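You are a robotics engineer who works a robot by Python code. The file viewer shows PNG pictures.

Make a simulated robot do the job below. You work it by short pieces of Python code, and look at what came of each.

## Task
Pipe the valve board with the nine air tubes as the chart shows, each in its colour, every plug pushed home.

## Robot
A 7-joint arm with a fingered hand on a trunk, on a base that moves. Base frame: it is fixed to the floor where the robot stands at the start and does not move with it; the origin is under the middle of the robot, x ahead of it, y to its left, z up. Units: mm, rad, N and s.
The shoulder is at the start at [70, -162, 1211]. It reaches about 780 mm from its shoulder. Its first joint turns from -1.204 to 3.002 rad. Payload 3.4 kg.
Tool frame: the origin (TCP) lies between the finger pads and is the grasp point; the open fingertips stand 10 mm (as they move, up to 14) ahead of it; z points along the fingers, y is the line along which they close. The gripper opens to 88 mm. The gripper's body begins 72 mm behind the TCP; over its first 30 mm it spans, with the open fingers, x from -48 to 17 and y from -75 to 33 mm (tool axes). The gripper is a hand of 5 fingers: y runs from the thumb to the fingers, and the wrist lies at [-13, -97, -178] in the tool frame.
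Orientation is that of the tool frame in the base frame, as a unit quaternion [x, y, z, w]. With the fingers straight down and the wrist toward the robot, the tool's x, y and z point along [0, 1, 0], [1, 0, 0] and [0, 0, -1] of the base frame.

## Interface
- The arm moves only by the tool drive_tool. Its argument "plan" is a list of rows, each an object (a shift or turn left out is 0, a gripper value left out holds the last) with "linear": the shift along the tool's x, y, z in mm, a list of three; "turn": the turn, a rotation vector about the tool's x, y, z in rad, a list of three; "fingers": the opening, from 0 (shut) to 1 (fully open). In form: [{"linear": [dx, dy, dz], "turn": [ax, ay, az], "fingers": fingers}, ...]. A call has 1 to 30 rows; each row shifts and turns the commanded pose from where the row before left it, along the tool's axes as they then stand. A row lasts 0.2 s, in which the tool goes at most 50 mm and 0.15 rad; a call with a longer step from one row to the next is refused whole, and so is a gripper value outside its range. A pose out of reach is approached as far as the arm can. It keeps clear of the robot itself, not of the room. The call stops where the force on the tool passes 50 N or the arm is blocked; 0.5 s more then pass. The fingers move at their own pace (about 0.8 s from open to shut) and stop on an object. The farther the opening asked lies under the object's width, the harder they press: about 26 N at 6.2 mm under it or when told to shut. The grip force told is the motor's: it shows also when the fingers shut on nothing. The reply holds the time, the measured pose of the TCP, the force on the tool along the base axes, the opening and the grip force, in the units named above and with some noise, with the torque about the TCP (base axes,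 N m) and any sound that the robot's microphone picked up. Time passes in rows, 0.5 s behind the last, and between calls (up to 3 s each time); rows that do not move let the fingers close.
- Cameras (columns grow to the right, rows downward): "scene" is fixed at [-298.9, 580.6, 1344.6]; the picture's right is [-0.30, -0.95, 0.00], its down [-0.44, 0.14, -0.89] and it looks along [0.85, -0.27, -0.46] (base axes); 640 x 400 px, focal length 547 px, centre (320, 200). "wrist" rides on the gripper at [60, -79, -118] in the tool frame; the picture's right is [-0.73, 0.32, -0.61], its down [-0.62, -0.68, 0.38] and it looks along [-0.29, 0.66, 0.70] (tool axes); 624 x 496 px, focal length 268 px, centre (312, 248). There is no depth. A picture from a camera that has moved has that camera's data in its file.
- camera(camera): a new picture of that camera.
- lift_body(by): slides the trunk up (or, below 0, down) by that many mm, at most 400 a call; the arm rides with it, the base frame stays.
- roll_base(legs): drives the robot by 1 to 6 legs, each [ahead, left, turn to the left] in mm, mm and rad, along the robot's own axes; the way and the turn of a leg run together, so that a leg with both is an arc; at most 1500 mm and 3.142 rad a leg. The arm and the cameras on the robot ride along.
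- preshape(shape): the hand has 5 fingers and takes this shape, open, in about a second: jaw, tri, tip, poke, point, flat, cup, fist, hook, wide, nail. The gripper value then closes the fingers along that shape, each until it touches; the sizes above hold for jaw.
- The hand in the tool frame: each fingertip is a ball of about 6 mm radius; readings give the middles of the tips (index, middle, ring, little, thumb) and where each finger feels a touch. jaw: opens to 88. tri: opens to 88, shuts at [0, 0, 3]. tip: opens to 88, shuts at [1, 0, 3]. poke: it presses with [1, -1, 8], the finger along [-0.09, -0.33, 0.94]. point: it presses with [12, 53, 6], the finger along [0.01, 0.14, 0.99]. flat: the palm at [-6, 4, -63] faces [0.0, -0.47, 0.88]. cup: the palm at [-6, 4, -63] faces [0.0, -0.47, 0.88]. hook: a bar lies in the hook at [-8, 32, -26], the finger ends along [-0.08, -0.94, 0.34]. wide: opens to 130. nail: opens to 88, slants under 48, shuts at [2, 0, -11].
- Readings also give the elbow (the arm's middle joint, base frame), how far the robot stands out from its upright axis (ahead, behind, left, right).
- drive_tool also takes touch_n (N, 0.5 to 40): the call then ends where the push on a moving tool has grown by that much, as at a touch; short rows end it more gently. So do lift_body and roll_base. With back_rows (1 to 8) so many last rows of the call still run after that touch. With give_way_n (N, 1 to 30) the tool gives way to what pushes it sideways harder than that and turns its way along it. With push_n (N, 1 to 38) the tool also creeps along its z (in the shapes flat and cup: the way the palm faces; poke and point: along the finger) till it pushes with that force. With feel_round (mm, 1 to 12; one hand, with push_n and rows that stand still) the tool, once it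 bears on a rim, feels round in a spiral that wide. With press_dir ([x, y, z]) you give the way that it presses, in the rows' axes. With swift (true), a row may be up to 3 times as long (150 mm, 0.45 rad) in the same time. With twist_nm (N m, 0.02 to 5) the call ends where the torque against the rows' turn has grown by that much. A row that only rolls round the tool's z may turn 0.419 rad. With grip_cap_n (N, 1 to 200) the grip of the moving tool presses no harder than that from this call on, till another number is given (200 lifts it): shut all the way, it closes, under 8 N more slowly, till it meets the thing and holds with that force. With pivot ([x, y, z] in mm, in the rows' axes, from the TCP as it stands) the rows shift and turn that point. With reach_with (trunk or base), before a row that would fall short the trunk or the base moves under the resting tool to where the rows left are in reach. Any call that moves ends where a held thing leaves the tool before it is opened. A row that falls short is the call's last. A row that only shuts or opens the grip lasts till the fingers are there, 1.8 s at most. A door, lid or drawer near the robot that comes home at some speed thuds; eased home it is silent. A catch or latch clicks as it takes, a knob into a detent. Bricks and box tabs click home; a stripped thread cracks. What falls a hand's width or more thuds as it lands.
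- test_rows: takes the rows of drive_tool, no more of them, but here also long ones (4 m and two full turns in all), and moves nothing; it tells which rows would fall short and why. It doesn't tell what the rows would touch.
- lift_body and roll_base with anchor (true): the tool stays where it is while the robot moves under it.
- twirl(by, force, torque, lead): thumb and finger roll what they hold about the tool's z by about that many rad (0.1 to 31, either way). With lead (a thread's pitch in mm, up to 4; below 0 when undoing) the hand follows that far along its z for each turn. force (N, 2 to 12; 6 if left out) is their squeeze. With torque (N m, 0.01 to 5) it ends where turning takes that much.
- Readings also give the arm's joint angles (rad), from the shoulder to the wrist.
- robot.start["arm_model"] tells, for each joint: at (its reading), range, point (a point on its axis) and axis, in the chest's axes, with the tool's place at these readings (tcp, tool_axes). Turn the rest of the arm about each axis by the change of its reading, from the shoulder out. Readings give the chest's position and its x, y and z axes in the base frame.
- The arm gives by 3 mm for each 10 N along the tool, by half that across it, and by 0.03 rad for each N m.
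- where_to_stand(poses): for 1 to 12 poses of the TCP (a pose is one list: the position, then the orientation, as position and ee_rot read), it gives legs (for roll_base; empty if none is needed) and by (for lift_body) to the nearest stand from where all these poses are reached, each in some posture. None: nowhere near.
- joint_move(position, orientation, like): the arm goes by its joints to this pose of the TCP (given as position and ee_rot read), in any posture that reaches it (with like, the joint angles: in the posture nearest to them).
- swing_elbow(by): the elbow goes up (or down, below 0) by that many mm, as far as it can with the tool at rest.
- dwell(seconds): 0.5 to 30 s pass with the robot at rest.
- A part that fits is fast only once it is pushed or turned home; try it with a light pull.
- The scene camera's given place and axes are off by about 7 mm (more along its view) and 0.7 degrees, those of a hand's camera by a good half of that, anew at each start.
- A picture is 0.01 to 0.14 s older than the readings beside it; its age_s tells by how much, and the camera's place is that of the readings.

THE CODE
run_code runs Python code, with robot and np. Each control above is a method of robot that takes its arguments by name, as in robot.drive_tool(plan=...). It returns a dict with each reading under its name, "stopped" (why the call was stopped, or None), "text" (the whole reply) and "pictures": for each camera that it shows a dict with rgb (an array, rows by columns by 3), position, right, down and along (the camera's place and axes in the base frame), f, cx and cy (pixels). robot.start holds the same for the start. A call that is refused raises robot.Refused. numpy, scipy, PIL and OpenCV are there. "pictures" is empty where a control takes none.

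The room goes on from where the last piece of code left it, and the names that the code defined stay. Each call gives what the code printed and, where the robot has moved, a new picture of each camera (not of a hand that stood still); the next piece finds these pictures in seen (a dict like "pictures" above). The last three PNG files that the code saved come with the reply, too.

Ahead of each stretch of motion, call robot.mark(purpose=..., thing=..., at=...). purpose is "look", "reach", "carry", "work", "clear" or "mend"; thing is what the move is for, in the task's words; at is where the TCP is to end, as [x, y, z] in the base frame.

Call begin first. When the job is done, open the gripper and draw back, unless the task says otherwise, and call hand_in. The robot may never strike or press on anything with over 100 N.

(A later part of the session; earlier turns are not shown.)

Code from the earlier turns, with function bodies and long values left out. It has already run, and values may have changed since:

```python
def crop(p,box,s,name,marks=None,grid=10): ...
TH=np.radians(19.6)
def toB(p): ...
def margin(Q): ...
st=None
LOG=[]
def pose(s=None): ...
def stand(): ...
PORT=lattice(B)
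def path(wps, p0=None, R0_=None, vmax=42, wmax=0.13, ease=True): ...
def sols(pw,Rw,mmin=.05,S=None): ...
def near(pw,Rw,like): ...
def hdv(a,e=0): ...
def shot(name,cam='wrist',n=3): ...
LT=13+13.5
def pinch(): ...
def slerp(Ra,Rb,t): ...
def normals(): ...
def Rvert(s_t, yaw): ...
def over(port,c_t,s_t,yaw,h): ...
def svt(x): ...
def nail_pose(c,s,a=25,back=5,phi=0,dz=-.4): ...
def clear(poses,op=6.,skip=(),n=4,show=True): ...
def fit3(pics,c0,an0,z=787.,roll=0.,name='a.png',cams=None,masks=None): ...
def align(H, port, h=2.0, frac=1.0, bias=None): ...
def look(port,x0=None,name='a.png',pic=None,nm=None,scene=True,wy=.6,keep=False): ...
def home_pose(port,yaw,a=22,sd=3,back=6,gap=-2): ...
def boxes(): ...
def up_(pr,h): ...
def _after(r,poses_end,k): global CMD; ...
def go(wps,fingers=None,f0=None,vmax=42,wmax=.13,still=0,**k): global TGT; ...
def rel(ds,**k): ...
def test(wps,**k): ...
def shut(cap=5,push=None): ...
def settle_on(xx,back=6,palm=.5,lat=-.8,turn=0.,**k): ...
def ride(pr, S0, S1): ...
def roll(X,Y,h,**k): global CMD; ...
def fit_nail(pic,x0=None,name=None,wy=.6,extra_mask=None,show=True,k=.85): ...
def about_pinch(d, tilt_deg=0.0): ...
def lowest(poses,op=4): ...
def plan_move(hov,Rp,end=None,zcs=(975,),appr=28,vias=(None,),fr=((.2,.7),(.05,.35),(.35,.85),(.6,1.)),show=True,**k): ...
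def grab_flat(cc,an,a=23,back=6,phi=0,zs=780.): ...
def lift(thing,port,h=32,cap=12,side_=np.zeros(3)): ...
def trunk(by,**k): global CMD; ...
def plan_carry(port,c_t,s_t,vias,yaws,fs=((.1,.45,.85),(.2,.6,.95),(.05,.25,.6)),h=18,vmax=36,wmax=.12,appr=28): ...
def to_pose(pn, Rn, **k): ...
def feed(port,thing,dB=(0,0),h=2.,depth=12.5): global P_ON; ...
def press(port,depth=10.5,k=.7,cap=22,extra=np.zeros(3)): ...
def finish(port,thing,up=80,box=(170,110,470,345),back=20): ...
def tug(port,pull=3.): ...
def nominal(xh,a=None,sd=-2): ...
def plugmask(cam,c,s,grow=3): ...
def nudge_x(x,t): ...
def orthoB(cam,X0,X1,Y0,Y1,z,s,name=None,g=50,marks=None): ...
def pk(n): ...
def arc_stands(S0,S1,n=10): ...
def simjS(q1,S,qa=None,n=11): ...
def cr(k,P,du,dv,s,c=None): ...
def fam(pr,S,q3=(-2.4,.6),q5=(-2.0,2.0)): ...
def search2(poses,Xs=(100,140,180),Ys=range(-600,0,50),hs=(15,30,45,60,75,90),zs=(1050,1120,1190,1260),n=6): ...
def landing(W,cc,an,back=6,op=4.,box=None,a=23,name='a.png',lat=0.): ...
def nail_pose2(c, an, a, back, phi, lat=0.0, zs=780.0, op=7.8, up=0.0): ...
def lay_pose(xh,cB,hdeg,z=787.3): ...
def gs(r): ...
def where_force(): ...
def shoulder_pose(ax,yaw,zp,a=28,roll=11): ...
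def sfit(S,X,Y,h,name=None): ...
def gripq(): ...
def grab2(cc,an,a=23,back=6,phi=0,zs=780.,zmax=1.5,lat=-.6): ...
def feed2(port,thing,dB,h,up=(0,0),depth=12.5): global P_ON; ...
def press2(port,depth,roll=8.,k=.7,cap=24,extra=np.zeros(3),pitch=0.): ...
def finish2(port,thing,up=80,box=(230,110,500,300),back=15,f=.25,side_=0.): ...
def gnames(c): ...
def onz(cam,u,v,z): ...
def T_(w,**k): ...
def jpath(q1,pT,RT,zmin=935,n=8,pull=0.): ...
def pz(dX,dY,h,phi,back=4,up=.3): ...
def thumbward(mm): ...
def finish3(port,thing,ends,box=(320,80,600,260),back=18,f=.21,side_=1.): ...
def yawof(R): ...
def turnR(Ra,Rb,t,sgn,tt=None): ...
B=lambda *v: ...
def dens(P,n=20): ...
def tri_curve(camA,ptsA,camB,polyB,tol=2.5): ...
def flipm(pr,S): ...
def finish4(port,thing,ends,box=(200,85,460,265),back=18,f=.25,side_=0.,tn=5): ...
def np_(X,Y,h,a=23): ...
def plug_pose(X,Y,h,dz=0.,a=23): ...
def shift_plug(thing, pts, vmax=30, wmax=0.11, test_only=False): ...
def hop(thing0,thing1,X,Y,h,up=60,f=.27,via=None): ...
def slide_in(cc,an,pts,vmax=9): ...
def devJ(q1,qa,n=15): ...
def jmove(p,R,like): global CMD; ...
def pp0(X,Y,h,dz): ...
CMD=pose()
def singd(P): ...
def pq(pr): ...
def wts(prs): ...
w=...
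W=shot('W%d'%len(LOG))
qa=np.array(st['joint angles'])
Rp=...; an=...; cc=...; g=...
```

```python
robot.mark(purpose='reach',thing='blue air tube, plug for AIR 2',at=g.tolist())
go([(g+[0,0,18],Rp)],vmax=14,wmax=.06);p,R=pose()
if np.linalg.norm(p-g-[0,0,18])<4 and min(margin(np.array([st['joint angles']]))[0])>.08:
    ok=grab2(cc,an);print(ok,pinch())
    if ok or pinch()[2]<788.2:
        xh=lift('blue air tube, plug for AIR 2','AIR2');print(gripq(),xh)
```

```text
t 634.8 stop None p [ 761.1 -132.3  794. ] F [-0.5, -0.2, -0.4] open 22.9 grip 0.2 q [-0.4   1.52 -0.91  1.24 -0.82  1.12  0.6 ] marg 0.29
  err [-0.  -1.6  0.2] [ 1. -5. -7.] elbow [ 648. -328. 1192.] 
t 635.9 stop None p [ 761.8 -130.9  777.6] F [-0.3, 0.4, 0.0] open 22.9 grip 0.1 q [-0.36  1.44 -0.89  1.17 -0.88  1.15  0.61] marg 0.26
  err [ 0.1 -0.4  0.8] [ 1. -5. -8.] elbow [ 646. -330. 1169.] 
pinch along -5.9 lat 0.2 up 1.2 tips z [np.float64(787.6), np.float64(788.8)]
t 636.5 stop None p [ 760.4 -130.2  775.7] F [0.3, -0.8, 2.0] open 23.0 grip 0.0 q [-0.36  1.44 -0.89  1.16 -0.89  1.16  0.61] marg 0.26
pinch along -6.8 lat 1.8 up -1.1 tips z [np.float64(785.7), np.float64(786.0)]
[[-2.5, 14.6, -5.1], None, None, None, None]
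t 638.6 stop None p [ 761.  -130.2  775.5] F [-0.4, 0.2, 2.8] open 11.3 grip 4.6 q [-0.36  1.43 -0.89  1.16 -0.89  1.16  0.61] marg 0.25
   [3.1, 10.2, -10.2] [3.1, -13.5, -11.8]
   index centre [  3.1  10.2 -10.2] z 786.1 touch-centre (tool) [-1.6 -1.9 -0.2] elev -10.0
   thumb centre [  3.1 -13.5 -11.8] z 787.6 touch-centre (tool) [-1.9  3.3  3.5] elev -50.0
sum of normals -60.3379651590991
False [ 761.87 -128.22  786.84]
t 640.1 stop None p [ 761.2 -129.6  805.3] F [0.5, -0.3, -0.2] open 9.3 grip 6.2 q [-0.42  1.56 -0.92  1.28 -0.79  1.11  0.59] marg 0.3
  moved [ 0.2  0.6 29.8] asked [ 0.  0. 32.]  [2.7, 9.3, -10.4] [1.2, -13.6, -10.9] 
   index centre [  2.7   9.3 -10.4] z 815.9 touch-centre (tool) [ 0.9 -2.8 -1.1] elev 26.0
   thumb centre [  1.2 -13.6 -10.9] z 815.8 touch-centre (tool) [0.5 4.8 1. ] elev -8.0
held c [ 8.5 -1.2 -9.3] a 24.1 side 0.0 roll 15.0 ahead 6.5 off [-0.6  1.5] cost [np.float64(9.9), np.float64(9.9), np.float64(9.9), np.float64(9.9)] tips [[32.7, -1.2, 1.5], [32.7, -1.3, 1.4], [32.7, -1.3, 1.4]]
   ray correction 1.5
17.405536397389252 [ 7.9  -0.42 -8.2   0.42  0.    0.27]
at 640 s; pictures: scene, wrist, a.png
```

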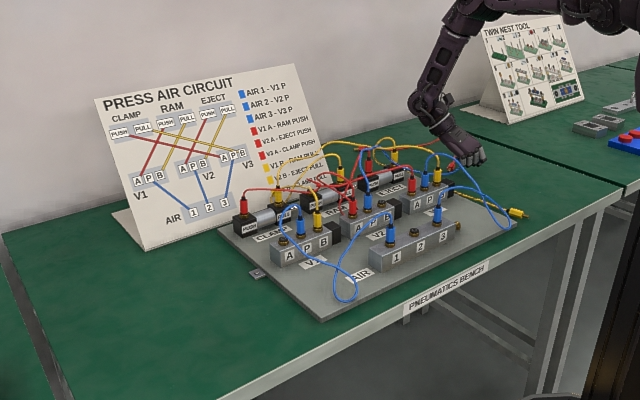

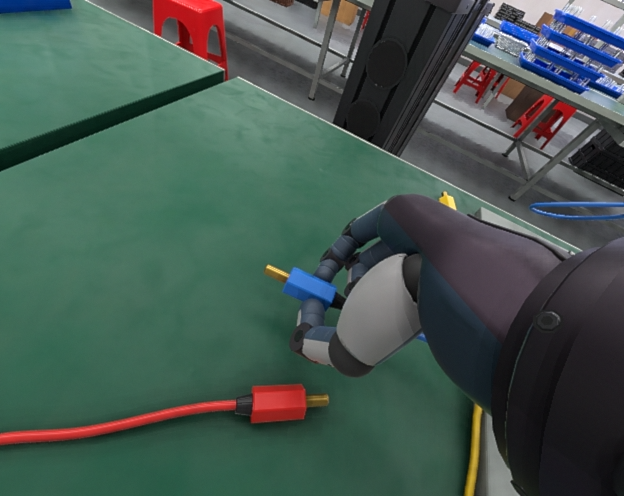

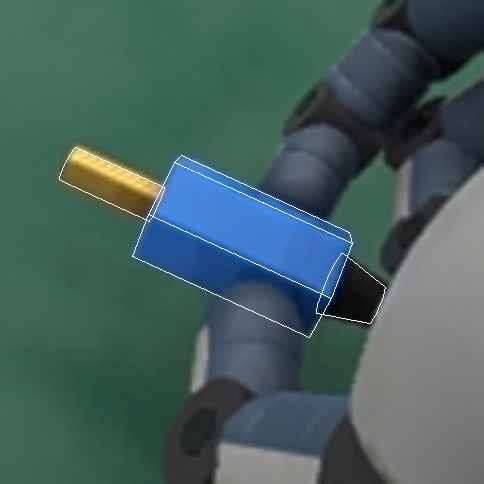

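```python
c_t,s_t=nominal(xh,17);ph,Ri=over('AIR2',c_t,s_t,94,18);p,R=CMD;S0=stand()
for vias,ts in (([(668,-365,900),(610,-270,985),(530,-80,1000)],(.08,.45,.9)),([(660,-375,890),(590,-300,975),(520,-100,1000)],(.2,.65,.97))):
    w=[(B(*v),turnR(R,Ri,t,-1)) for v,t in zip(vias,ts)]+[(ph+[0,0,80],Ri)]
    T_(w+[(ph-[0,0,34],Ri)],vmax=36,wmax=.125);P=path(w,*CMD,vmax=36,wmax=.125);clear(P,op=0);print(lowest(P,0));print(singd(P[::2]))
Q,e,m=sols(ph+[0,0,80],Ri,mmin=.1)
for i in range(len(Q)): print(Q[i].round(2),toB(e[i]).round())
for pz in(0,60):
    qa=near(p+[0,0,pz],R,np.array(st['joint angles']));q1=near(ph+[0,0,80],Ri,np.array([-.6,.3,-.3,2.2,-1.1,-.9,0]));print(qa.round(2),q1.round(2));simjS(q1,S0,qa,9)
```

```text
25 would fall short: row 14, 15, 16, 17, 18, 19, 20, 21 (row 14: joint 4 at its end (1 is at the shoulder); short by 13.0 mm and 0.07 rad; another postur
  clearance [(49.9, 'table', 'ttip', 0), (82.0, 'sol3', 'lMCP', 0), (83.2, 'AIR3boot', 'tIP', 21), (85.1, 'AIR1boot', 'iDIP', 21)]
[9999. 9999. 9999. 9999. 9999. 9999. 9999. 9999. 9999. 1023.  989.  990.  990.  991.  992.  993.  994.  996.  995.  982.  968.  962.]
[0.01, 0.24, 0.38, 0.48, 0.56, 0.62, 0.62, None, None, None, 0.77]
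25 would fall short: row 15, 16, 17, 18, 19, 20, 21, 24, 25 (row 15: joint 4 at its end (1 is at the shoulder); short by 37.0 mm and 0.122 rad; another p
  clearance [(43.4, 'table', 'iDIP', 0), (81.2, 'sol3', 'lMCP', 0), (83.2, 'AIR3boot', 'tIP', 21), (85.1, 'AIR1boot', 'iDIP', 21)]
[9999. 9999. 9999. 9999. 9999. 9999. 9999. 9999. 9999. 9999. 9999. 9999. 9999.  981.  984.  987.  990.  994.  990.  978.  967.  962.]
[0.02, 0.16, 0.28, 0.35, 0.38, 0.35, 0.32, None, None, None, 0.79]
[-1.02  1.54 -0.28  1.27 -0.82  1.14  0.6 ] [-0.35  0.19 -0.24  2.42 -0.97 -1.15 -0.43]
0.0 [ 671. -379.  809.] low 806.0 chart 255.0 elbow [ 647. -331. 1201.] wrist [ 761. -290.  968.] tilt 23.0
0.12 [ 616. -328.  745.] low 740.0 chart 258.0 elbow [ 632. -368. 1170.] wrist [ 702. -300.  926.] tilt 4.0
0.25 [ 564. -250.  711.] low 703.0 chart 234.0 elbow [ 610. -396. 1134.] wrist [ 637. -290.  896.] tilt 18.0
0.38 [ 523. -162.  712.] low 701.0 chart 214.0 elbow [ 582. -414. 1096.] wrist [ 572. -265.  880.] tilt 37.0
0.5 [498. -79. 746.] low 734.0 chart 233.0 elbow [ 548. -422. 1056.] wrist [ 511. -230.  881.] tilt 54.0
0.62 [490. -16. 802.] low 792.0 chart 270.0 elbow [ 510. -419. 1018.] wrist [ 456. -191.  899.] tilt 68.0
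0.75 [495.  17. 867.] low 844.0 chart 302.0 elbow [ 469. -406.  984.] wrist [ 411. -156.  932.] tilt 76.0
0.88 [505.  20. 926.] low 888.0 chart 330.0 elbow [ 425. -385.  957.] wrist [ 375. -128.  977.] tilt 78.0
1.0 [510.  -2. 968.] low 938.0 chart 356.0 elbow [ 379. -356.  937.] wrist [ 350. -111. 1028.] tilt 73.0
[-0.25  1.77 -1.17  1.46 -0.65  1.07  0.53] [-0.35  0.19 -0.24  2.42 -0.97 -1.15 -0.43]
0.0 [ 671. -379.  869.] low 866.0 chart 271.0 elbow [ 650. -311. 1265.] wrist [ 760. -290. 1028.] tilt 23.0
0.12 [ 595. -303.  778.] low 776.0 chart 258.0 elbow [ 649. -323. 1207.] wrist [ 689. -264.  954.] tilt 3.0
0.25 [ 511. -208.  733.] low 730.0 chart 242.0 elbow [ 636. -335. 1149.] wrist [ 610. -234.  908.] tilt 18.0
0.38 [ 440. -109.  736.] low 730.0 chart 273.0 elbow [ 612. -344. 1096.] wrist [ 533. -201.  890.] tilt 38.0
0.5 [399. -20. 777.] low 770.0 chart 328.0 elbow [ 579. -352. 1048.] wrist [ 466. -170.  896.] tilt 56.0
0.62 [395.  42. 839.] low 827.0 chart 363.0 elbow [ 537. -358. 1007.] wrist [ 414. -143.  919.] tilt 70.0
0.75 [423.  68. 902.] low 865.0 chart 373.0 elbow [ 489. -360.  974.] wrist [ 378. -123.  953.] tilt 78.0
0.88 [469.  52. 948.] low 903.0 chart 366.0 elbow [ 436. -360.  951.] wrist [ 358. -112.  991.] tilt 79.0
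1.0 [510.  -2. 968.] low 938.0 chart 356.0 elbow [ 379. -356.  937.] wrist [ 350. -111. 1028.] tilt 73.0
at 640 s; pictures: scene, wrist
```

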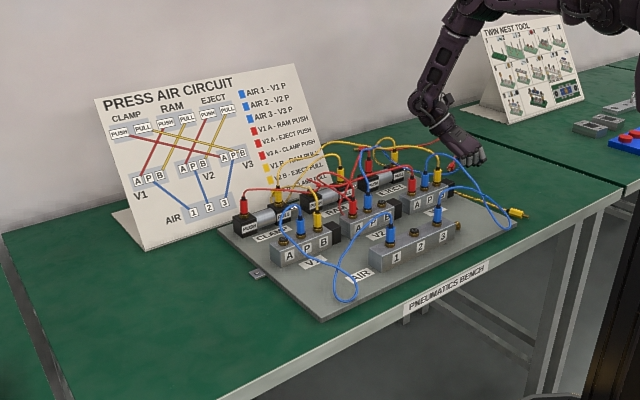

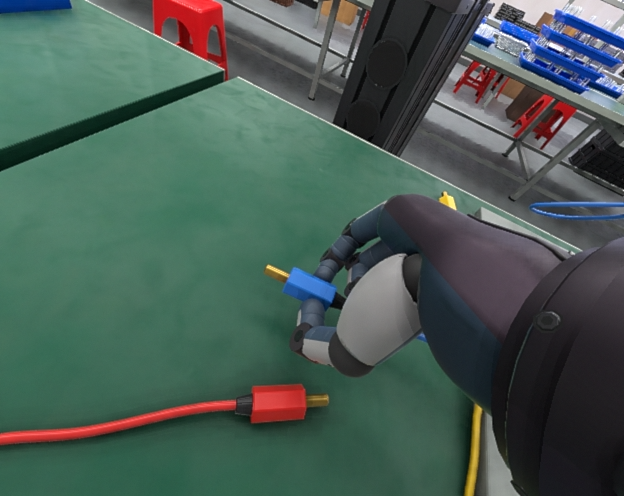

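```python
for z in(1300,1330):
    s_=(S0[0],S0[1],S0[2],z)
    for nm,pr in(('high',(ph+[0,0,80],Ri)),('home',(ph-[0,0,34],Ri))):
        Q,e,m=sols(*pr,S=s_,mmin=.1);k=Q[:,5]<0;print(z,nm,[(Q[i].round(2).tolist()) for i in np.where(k)[0][::3]])
    p2=p+[0,0,z-S0[3]];w=[(B(*v),turnR(R,Ri,t,-1)) for v,t in zip([(650,-340,940),(600,-240,975),(535,-70,980)],(.15,.45,.88))]+[(ph+[0,0,65],Ri)]
    P=path(w,p2,R,vmax=36,wmax=.125);print([round(float(fam(pr,s_,q3=(-2.4,2.4))[0]),2) for pr in P],lowest(P,0))
```

```text
1300 high [[-0.34, 0.39, -0.4, 2.19, -1.08, -1.21, -0.03], [-0.43, 0.08, -0.15, 2.19, -1.12, -0.88, -0.22], [-0.44, -0.24, 0.08, 2.19, -1.05, -0.55, -0.49]]
1300 home [[-0.2, 0.47, -0.67, 1.72, -1.19, -1.27, 0.47], [-0.34, 0.23, -0.34, 1.72, -1.38, -0.97, 0.37], [-0.39, -0.03, -0.05, 1.72, -1.58, -0.65, 0.33]]
[0.34, 0.44, 0.46, 0.5, 0.56, 0.61, 0.59, 0.56, 0.48, 0.37, 0.26, 0.17, 0.09, 0.04, 0.0, 0.0, 0.04, 0.14, 0.3, 0.38] [9999. 9999. 9999. 9999. 9999. 9999.  999.  972.  978.  978.  978.  977.  977.  977.  977.  977.  977.  966.  953.  947.]
1330 high [[-0.3, 0.47, -0.51, 2.08, -1.11, -1.27, 0.13], [-0.41, 0.18, -0.23, 2.08, -1.19, -0.94, -0.03], [-0.45, -0.13, 0.01, 2.08, -1.22, -0.61, -0.21]]
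1330 home [[-0.17, 0.44, -0.69, 1.57, -1.24, -1.24, 0.57], [-0.3, 0.21, -0.35, 1.57, -1.46, -0.95, 0.5], [-0.35, -0.03, -0.04, 1.57, -1.73, -0.66, 0.51], [-0.32, -0.29, 0.26, 1.57, -2.18, -0.38, 0.74]]
[0.3, 0.42, 0.47, 0.52, 0.59, 0.66, 0.68, 0.63, 0.54, 0.43, 0.33, 0.25, 0.18, 0.13, 0.11, 0.11, 0.15, 0.26, 0.41, 0.49] [9999. 9999. 9999. 9999. 9999. 9999.  999.  972.  978.  978.  978.  977.  977.  977.  977.  977.  977.  966.  953.  947.]
at 640 s; pictures: none, as the robot has not moved
```

```python
trunk(80);p,R=CMD;print(stand())
for vias,ts in (([(665,-330,945),(630,-200,985),(565,-30,990)],(.15,.45,.85)),([(665,-330,945),(620,-200,980),(550,-20,985)],(.1,.35,.75)),([(660,-340,945),(620,-220,980),(560,-50,985)],(.3,.65,.95))):
    w=[(B(*v),turnR(R,Ri,t,-1)) for v,t in zip(vias,ts)]+[(ph+[0,0,65],Ri)]
    ok=T_(w+[(ph-[0,0,34],Ri)],vmax=36,wmax=.125);P=path(w,*CMD,vmax=36,wmax=.125);clear(P,op=0);print(lowest(P,0));print(singd(P[::2]));print([round(float(fam(pr,stand(),q3=(-2.4,2.4))[0]),2) for pr in P])
    if ok: break
```

```text
t 641.7 stop None p [ 758.9 -131.3  885.2] F [-0.3, 1.0, 0.7] open 9.3 grip 4.9 q [-0.43  1.55 -0.9   1.28 -0.79  1.11  0.59] marg 0.3
(np.float64(174.69667444136383), np.float64(-304.4424443784541), np.float64(1.3679154666091113), 1312.8)
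23 every row is in reach
  clearance [(69.0, 'AIR3boot', 'tIP', 19), (71.1, 'AIR1boot', 'iDIP', 19), (84.9, 'AIR3', 'tIP', 19), (86.6, 'AIR1', 'iDIP', 19)]
[9999. 9999. 9999. 9999. 1018.  988.  975.  982.  988.  988.  988.  988.  987.  987.  988.  983.  982.  968.  953.  947.]
[0.02, 0.14, 0.25, 0.31, 0.37, 0.33, 0.24, 0.0, 0.23, 0.68]
[0.34, 0.38, 0.4, 0.44, 0.51, 0.58, 0.63, 0.6, 0.58, 0.46, 0.36, 0.26, 0.19, 0.13, 0.11, 0.11, 0.15, 0.24, 0.36, 0.43]
at 642 s; pictures: scene, wrist
```

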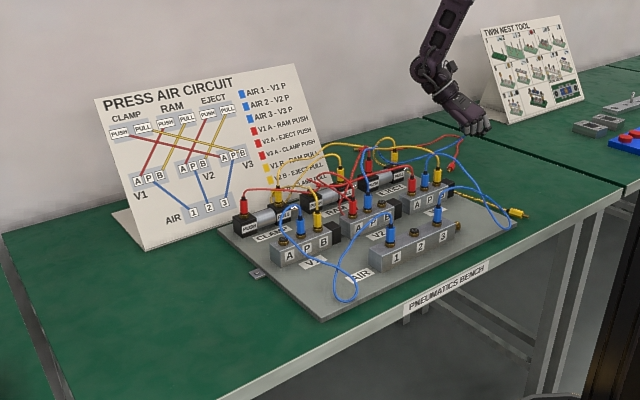

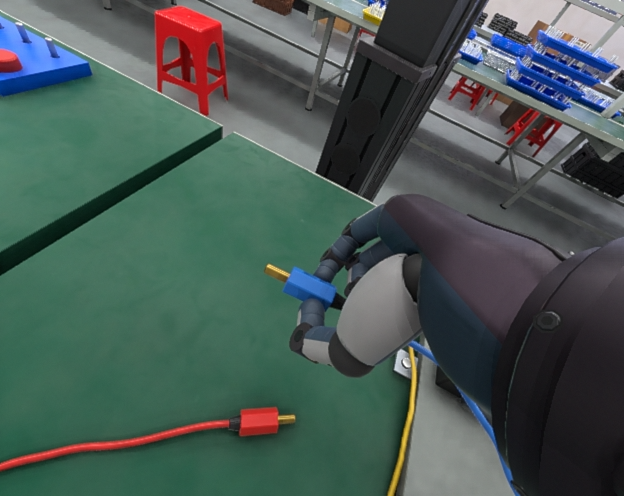

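```python
r=go(w,vmax=34,wmax=.115);normals()
W=shot('W%d'%len(LOG));xh=fit_nail(W,xh,name='a.png')
S=shot('S%d'%len(LOG),'scene',8);crop(S,(300,105,560,285),5,'b.png')
```

```text
t 647.5 stop None p [484.8 170.9 955.2] F [-0.4, 0.2, -0.3] open 8.3 grip 5.4 q [-0.23  0.57 -0.64  2.11  2.08  1.41 -2.96] marg 0.0
  err [2.7 0.1 3.1] [5. 4. 1.] elbow [ 490. -333. 1047.] 
   index centre [  2.8   9.1 -10.6] z 956.0 touch-centre (tool) [ 1.3 -3.2 -0.8] elev -19.0
   thumb centre [  2.8 -12.7 -11.7] z 955.4 touch-centre (tool) [0.3 3.3 1.2] elev -8.0
held c [  8.5  -0.4 -10.3] a 11.5 side 3.6 roll 18.0 ahead 5.8 off [-0.7  0.3] cost [np.float64(14.8), np.float64(14.9), np.float64(17.2)] tips [[34.4, 1.2, -5.0], [34.4, 1.2, -5.0], [33.8, 2.6, -3.0]]
   ray correction 0.6
at 648 s; pictures: scene, wrist, a.png, b.png
```

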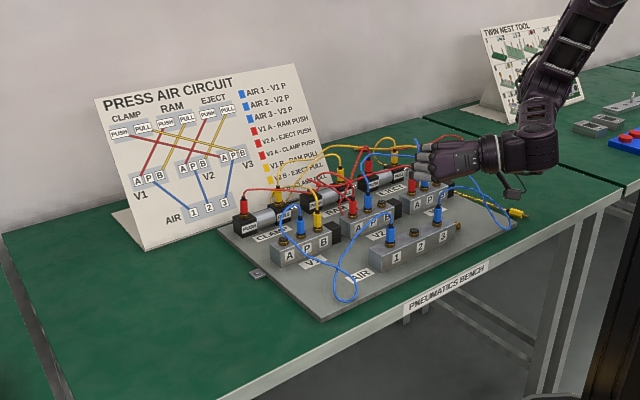

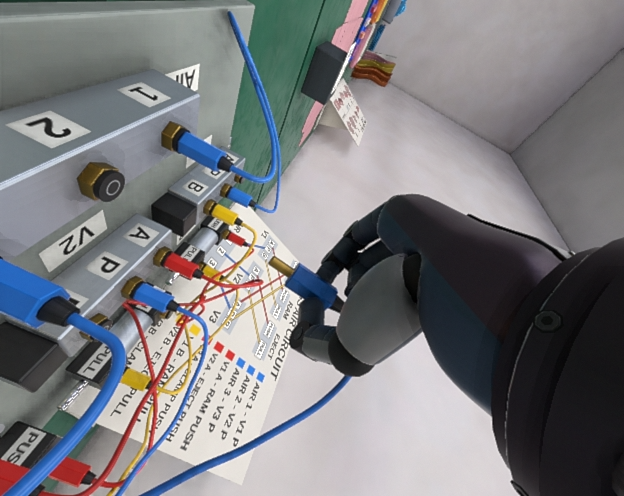

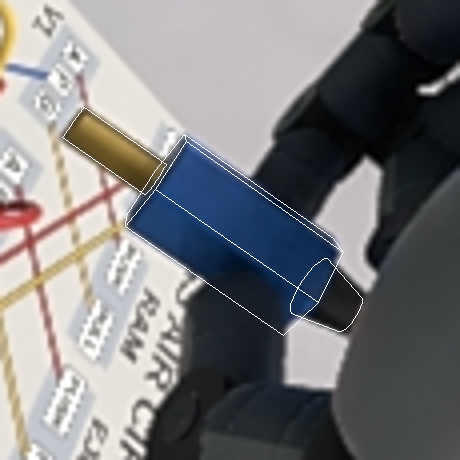

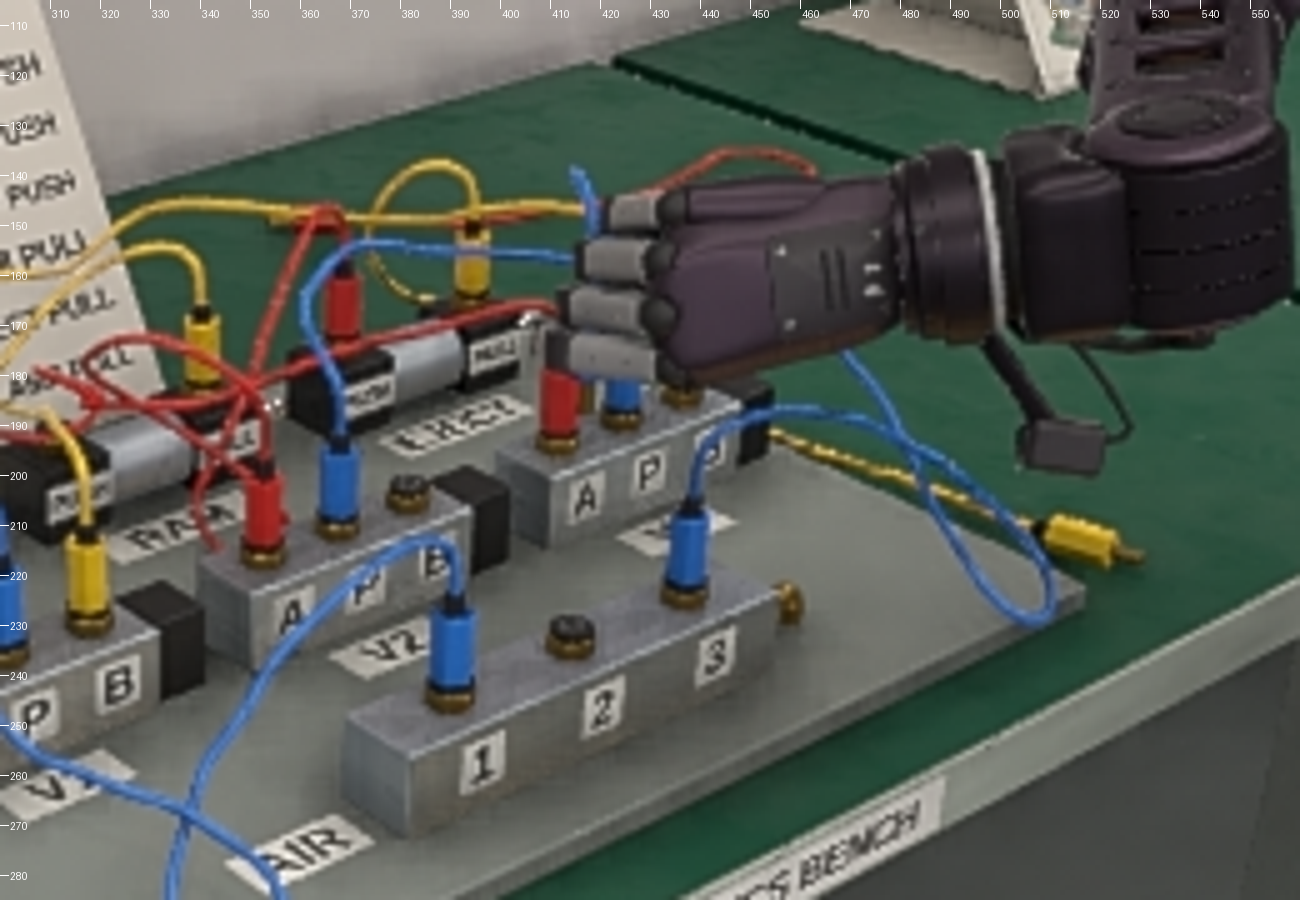

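```python
s_n=svt([0,0,0,np.radians(13),np.radians(2)]);Ri=Rvert(s_n,95);ph=PORT['AIR2']+[0,0,18]-Ri@(xh[:3]+svt(xh)*LT)
clear([(ph-[0,0,33],Ri)],op=0,skip=('AIR2',),n=7)
Q,e,m=sols(ph-[0,0,33],Ri,mmin=0);k=Q[:,5]>0;print(Q[k].round(2))
if T_([(ph+[0,0,30],slerp(CMD[1],Ri,.6)),(ph,Ri),(ph-[0,0,34],Ri)],vmax=16,wmax=.06):
    go([(ph+[0,0,30],slerp(CMD[1],Ri,.6)),(ph,Ri)],vmax=16,wmax=.06,touch_n=6);normals()
    H=look('AIR2',xh)
```

```text
clearance [(8.2, 'AIR3', 'tMP', 0), (11.3, 'AIR1', 'iPIP', 0), (14.4, 'AIR3boot', 'tMP', 0), (17.6, 'AIR1boot', 'iPIP', 0), (19.4, 'AIR', 'iDIP', 0), (23.3, 'table', 'cam', 0), (47.0, 'board', 'cam', 0)]
[[-0.12  0.52 -0.81  1.64  1.98  1.37 -2.68]
 [-0.19  0.45 -0.68  1.64  1.91  1.27 -2.71]
 [-0.24  0.38 -0.56  1.64  1.84  1.17 -2.75]
 [-0.29  0.3  -0.45  1.64  1.77  1.07 -2.77]
 [-0.32  0.22 -0.35  1.64  1.7   0.97 -2.79]
 [-0.35  0.14 -0.24  1.64  1.62  0.87 -2.8 ]
 [-0.37  0.05 -0.15  1.64  1.54  0.77 -2.81]
 [-0.38 -0.04 -0.05  1.64  1.45  0.67 -2.8 ]
 [-0.38 -0.13  0.05  1.64  1.35  0.56 -2.77]
 [-0.37 -0.21  0.15  1.64  1.22  0.47 -2.71]
 [-0.35 -0.3   0.25  1.64  1.04  0.37 -2.6 ]
 [-0.32 -0.38  0.35  1.64  0.77  0.29 -2.4 ]]
8 every row is in reach
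t 651.4 stop None p [484.4 170.8 888. ] F [0.0, 0.1, 0.4] open 8.3 grip 5.8 q [-0.28  0.4  -0.54  1.8   1.89  1.19 -2.87] marg 0.13
  err [0.2 1.2 0.3] [4. 4. 3.] elbow [ 442. -343. 1028.] 
   index centre [  2.8   9.1 -10.6] z 887.4 touch-centre (tool) [ 0.5 -2.5  0. ] elev -9.0
   thumb centre [  2.8 -12.7 -11.7] z 888.3 touch-centre (tool) [-0.2  4.6  1.3] elev -3.0
held c [  8.5  -0.4 -10.2] a 11.9 side 3.3 roll 17.0 ahead 5.8 off [-0.7  0.3] cost [np.float64(17.3), np.float64(17.3), np.float64(17.3)] tips [[34.3, 1.1, -4.8], [34.3, 1.1, -4.8], [34.3, 1.1, -4.8]]
   ray correction 0.6
port shift [-1.2  0.9  0.3] ['AIR1', 'AIR2', 'AIR3'] cost 10.6
tip-port (bench) [ 2.   0.1 18. ] axis [-0.02  0.03 -1.  ] tilt 2.0
at 651 s; pictures: scene, wrist, a.png
```

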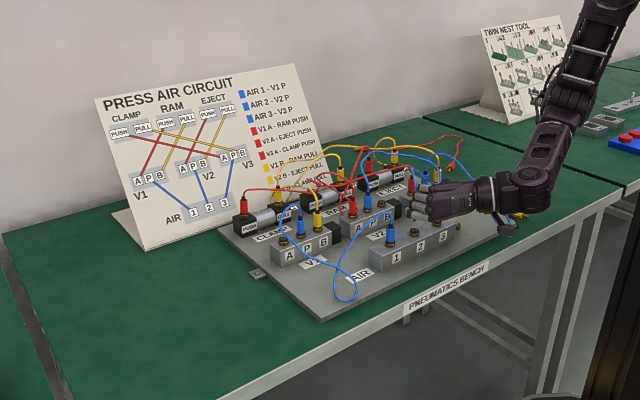

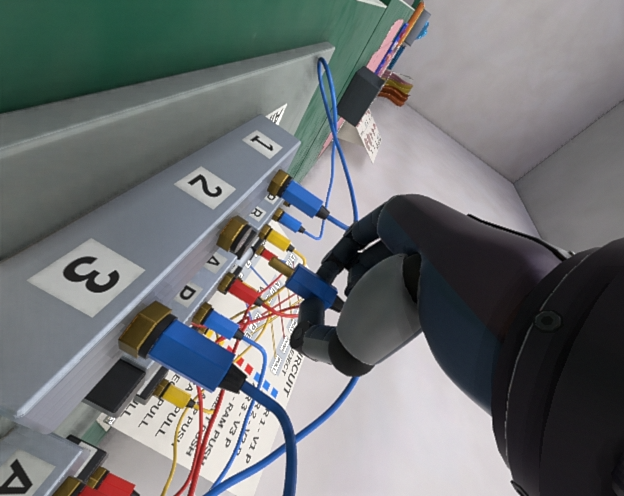

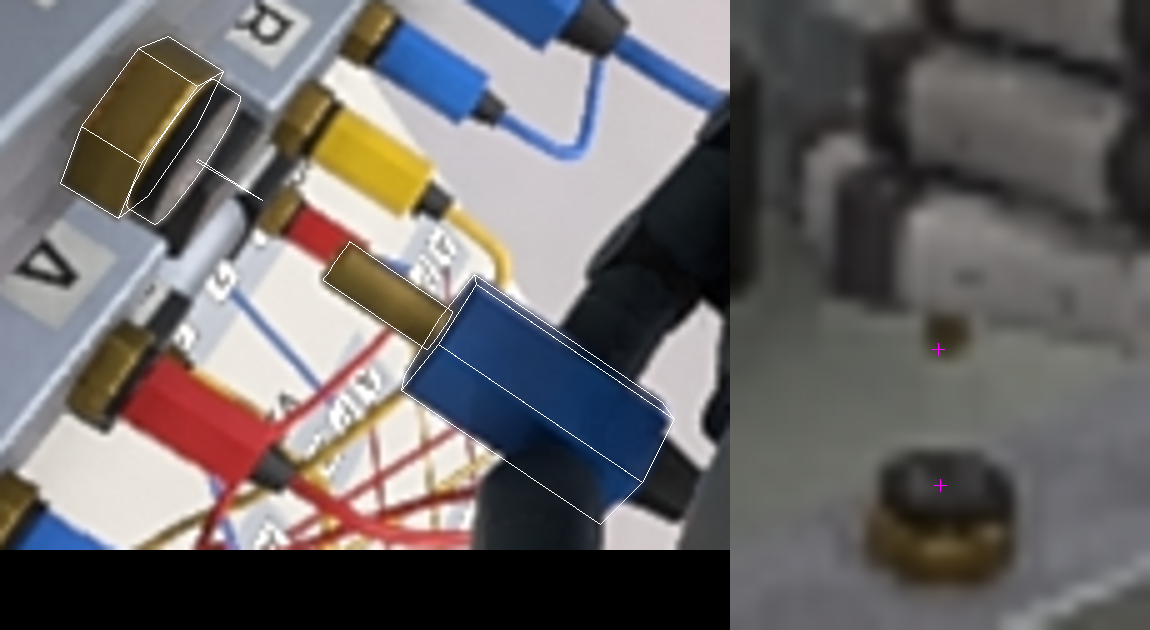

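```python
x=nudge_x(H['x'],-.2);H['x']=x
pn,Rn=align(H,'AIR2',2.,frac=.6);clear([(pn-[0,0,18],Rn)],op=0,skip=('AIR2',),n=5)
to_pose(pn,Rn,vmax=9,wmax=.08);normals()
H=look('AIR2',x,keep=True)
```

```text
clearance [(10.5, 'AIR3', 'tMP', 0), (11.3, 'AIR1', 'iPIP', 0), (16.7, 'AIR3boot', 'tMP', 0), (17.7, 'AIR1boot', 'iPIP', 0), (18.4, 'AIR', 'iDIP', 0)]
t 652.5 stop None p [483.4 170.9 872.6] F [0.2, -0.9, 0.3] open 8.3 grip 5.0 q [-0.26  0.38 -0.55  1.72  1.86  1.18 -2.83] marg 0.17
  err [1.4 0.8 0.5] [-1.  2. -1.] elbow [ 436. -338. 1028.] 
   index centre [  2.8   9.1 -10.6] z 871.7 touch-centre (tool) [ 0.3 -2.9 -0.2] elev -2.0
   thumb centre [  2.8 -12.7 -11.7] z 873.0 touch-centre (tool) [0.3 5.1 0.8] elev -8.0
port shift [0.1 1.5 0.4] ['AIR1', 'AIR2', 'AIR3'] cost 13.7
tip-port (bench) [-0.  -0.6  2.3] axis [-0.01  0.01 -1.  ] tilt 0.9
at 652 s; pictures: scene, wrist, a.png
```

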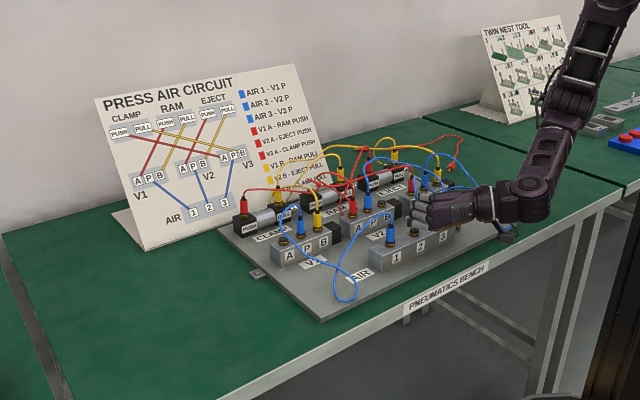

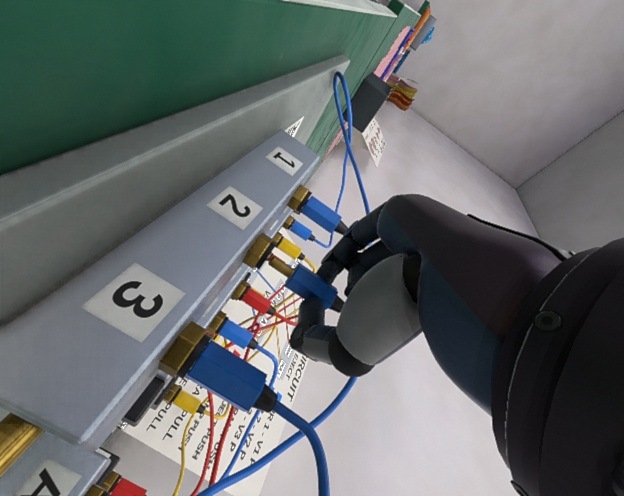

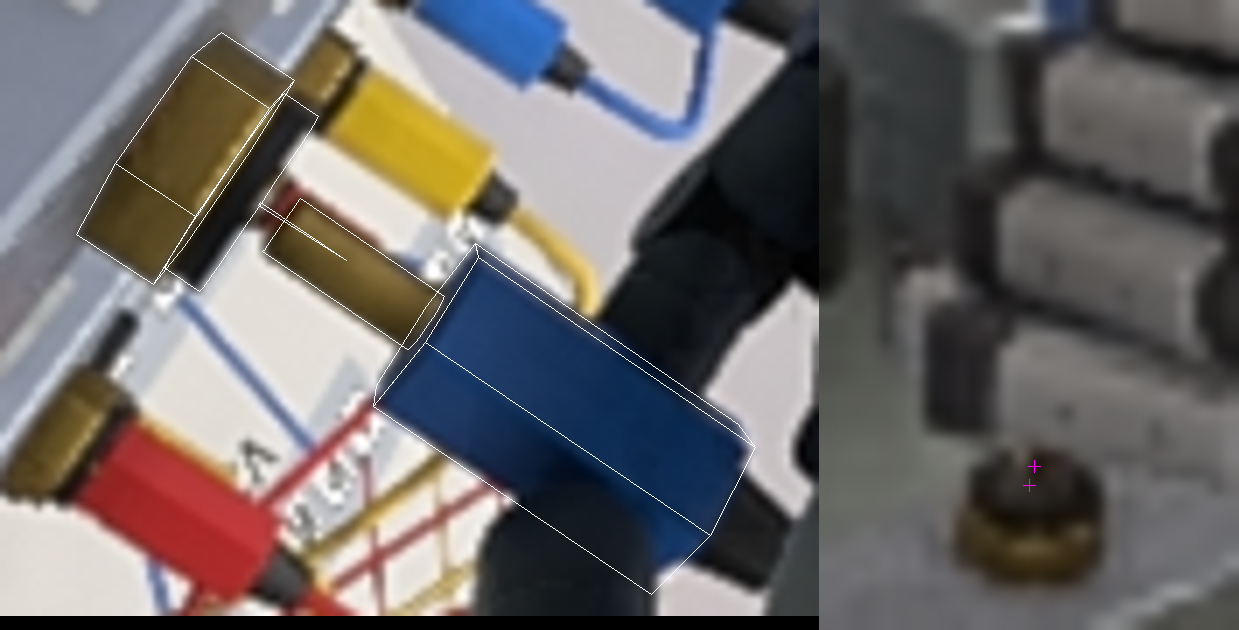

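```python
feed2('AIR2','blue air tube, plug into AIR 2',(0.0,0.6),2.3)
```

```text
t 654.0 stop None p [482.  170.1 860.8] F [0.1, 2.3, 7.6] open 8.4 grip 12.6 q [-0.25  0.37 -0.56  1.66  1.84  1.18 -2.78] marg 0.22
  moved [ -1.4  -0.8 -11.8] asked [ -0.2   0.6 -14.8]  [2.4, 8.1, -11.0] [1.4, -11.6, -11.4] 
   index centre [  2.4   8.1 -11. ] z 860.5 touch-centre (tool) [ 1.3 -1.7  0.7] elev -37.0
   thumb centre [  1.4 -11.6 -11.4] z 862.3 touch-centre (tool) [-0.3  3.9  0.8] elev -0.0
  drift [ -1.2  -1.4 -11.8]
at 654 s; pictures: scene, wrist, a.png
```

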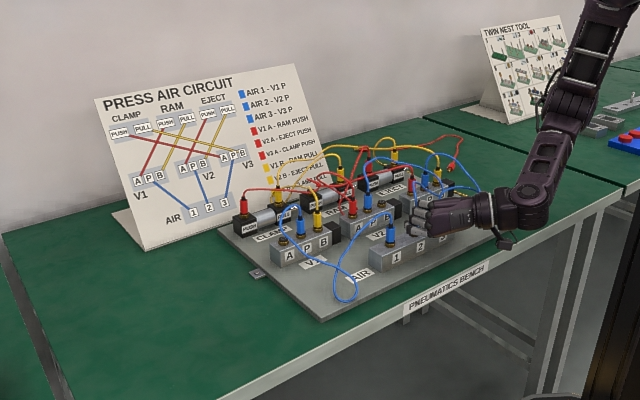

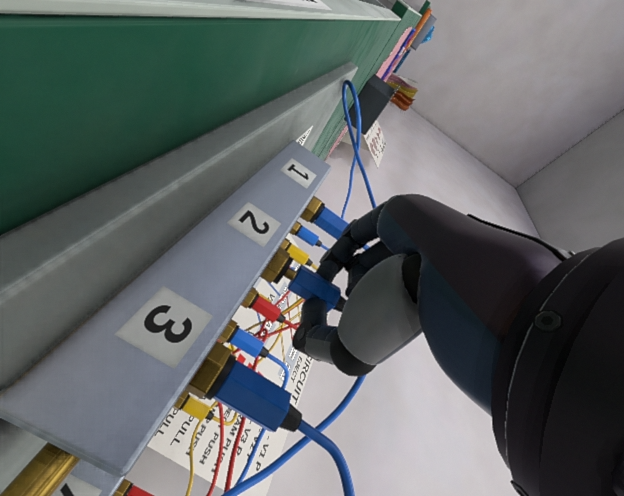

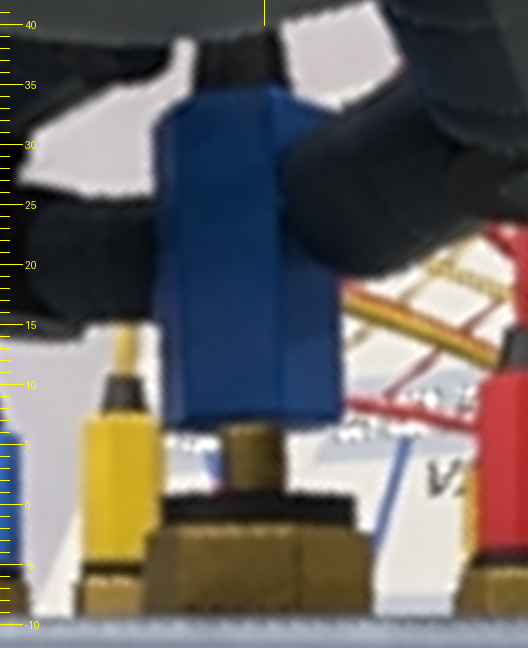

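```python
press2('AIR2',5.9+(20-7.6)*.4+.5,roll=8,k=0,extra=thumbward(1.6),cap=200,pitch=2)
```

```text
clearance [(7.9, 'AIR3', 'tMP', 0), (12.3, 'AIR1', 'iPIP', 0), (13.3, 'table', 'cam', 0)]
t 655.4 stop None p [483.5 169.4 850.3] F [1.3, 0.6, 16.7] open 6.1 grip 25.8 q [-0.25  0.37 -0.57  1.59  1.74  1.17 -2.54] marg 0.25
  heard snap
   index centre [  2.4   8.1 -11. ] z 851.6 touch-centre (tool) [ 0.3 -1.6  0.2] elev -18.0
   thumb centre [ -1.  -10.6 -10.9] z 852.9 touch-centre (tool) [ 0.7  4.4 -1.2] elev 1.0
at 655 s; pictures: scene, wrist, a.png
```

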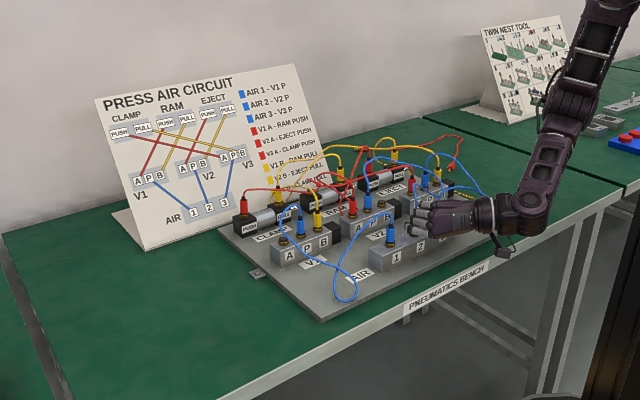

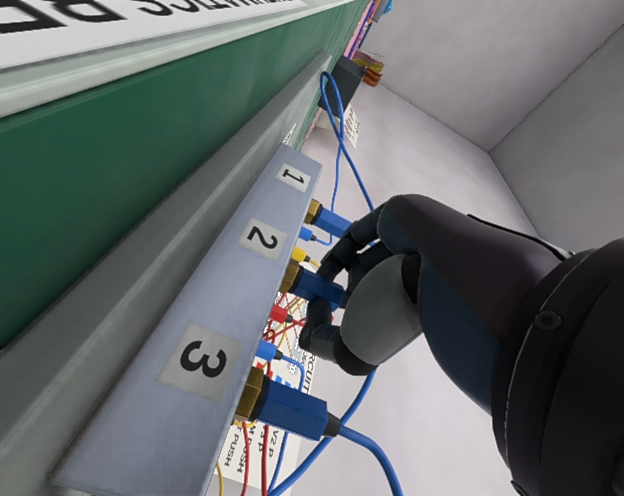

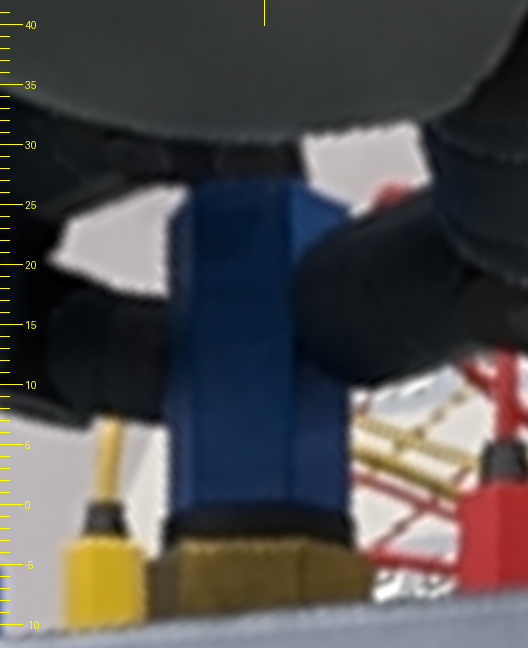

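```python
W,S=finish4('AIR2','blue air tube, plug in AIR 2',[(-2,0,25),(-4,0,50),(-4,-2,75)],box=(300,105,560,285),back=18,f=.22,side_=0.,tn=6)
```

```text
t 656.5 stop None p [483.5 168.8 855.4] F [1.9, 2.2, -2.1] open 6.3 grip 26.2 q [-0.26  0.38 -0.56  1.62  1.75  1.17 -2.58] marg 0.25
  moved [ 0.  -0.6  5.1] asked [0.3 0.2 9.3]  [2.4, 8.1, -11.0] [2.1, -10.5, -12.0] 
t 658.1 stop None p [464.8 158.9 876.2] F [-0.6, 0.3, 0.6] open 20.4 grip 0.1 q [-0.29  0.35 -0.57  1.72  1.75  1.2  -2.66] marg 0.22
  moved [-18.7  -9.9  20.8] asked [-17.8  -8.7  20. ]  [1.6, 15.8, -11.1] [1.8, -16.7, -11.8] 
None None
t 662.1 stop None p [462.4 158.4 950.4] F [-0.3, 0.0, 0.5] open 20.1 grip 0.0 q [-0.37  0.35 -0.49  2.05  1.84  1.19 -2.96] marg 0.04
  moved [-2.4 -0.5 74.2] asked [-3.1 -3.2 75. ]  [1.6, 15.8, -11.1] [1.8, -16.7, -11.8] 
None None
at 662 s; pictures: scene, wrist, a.png, b.png
```

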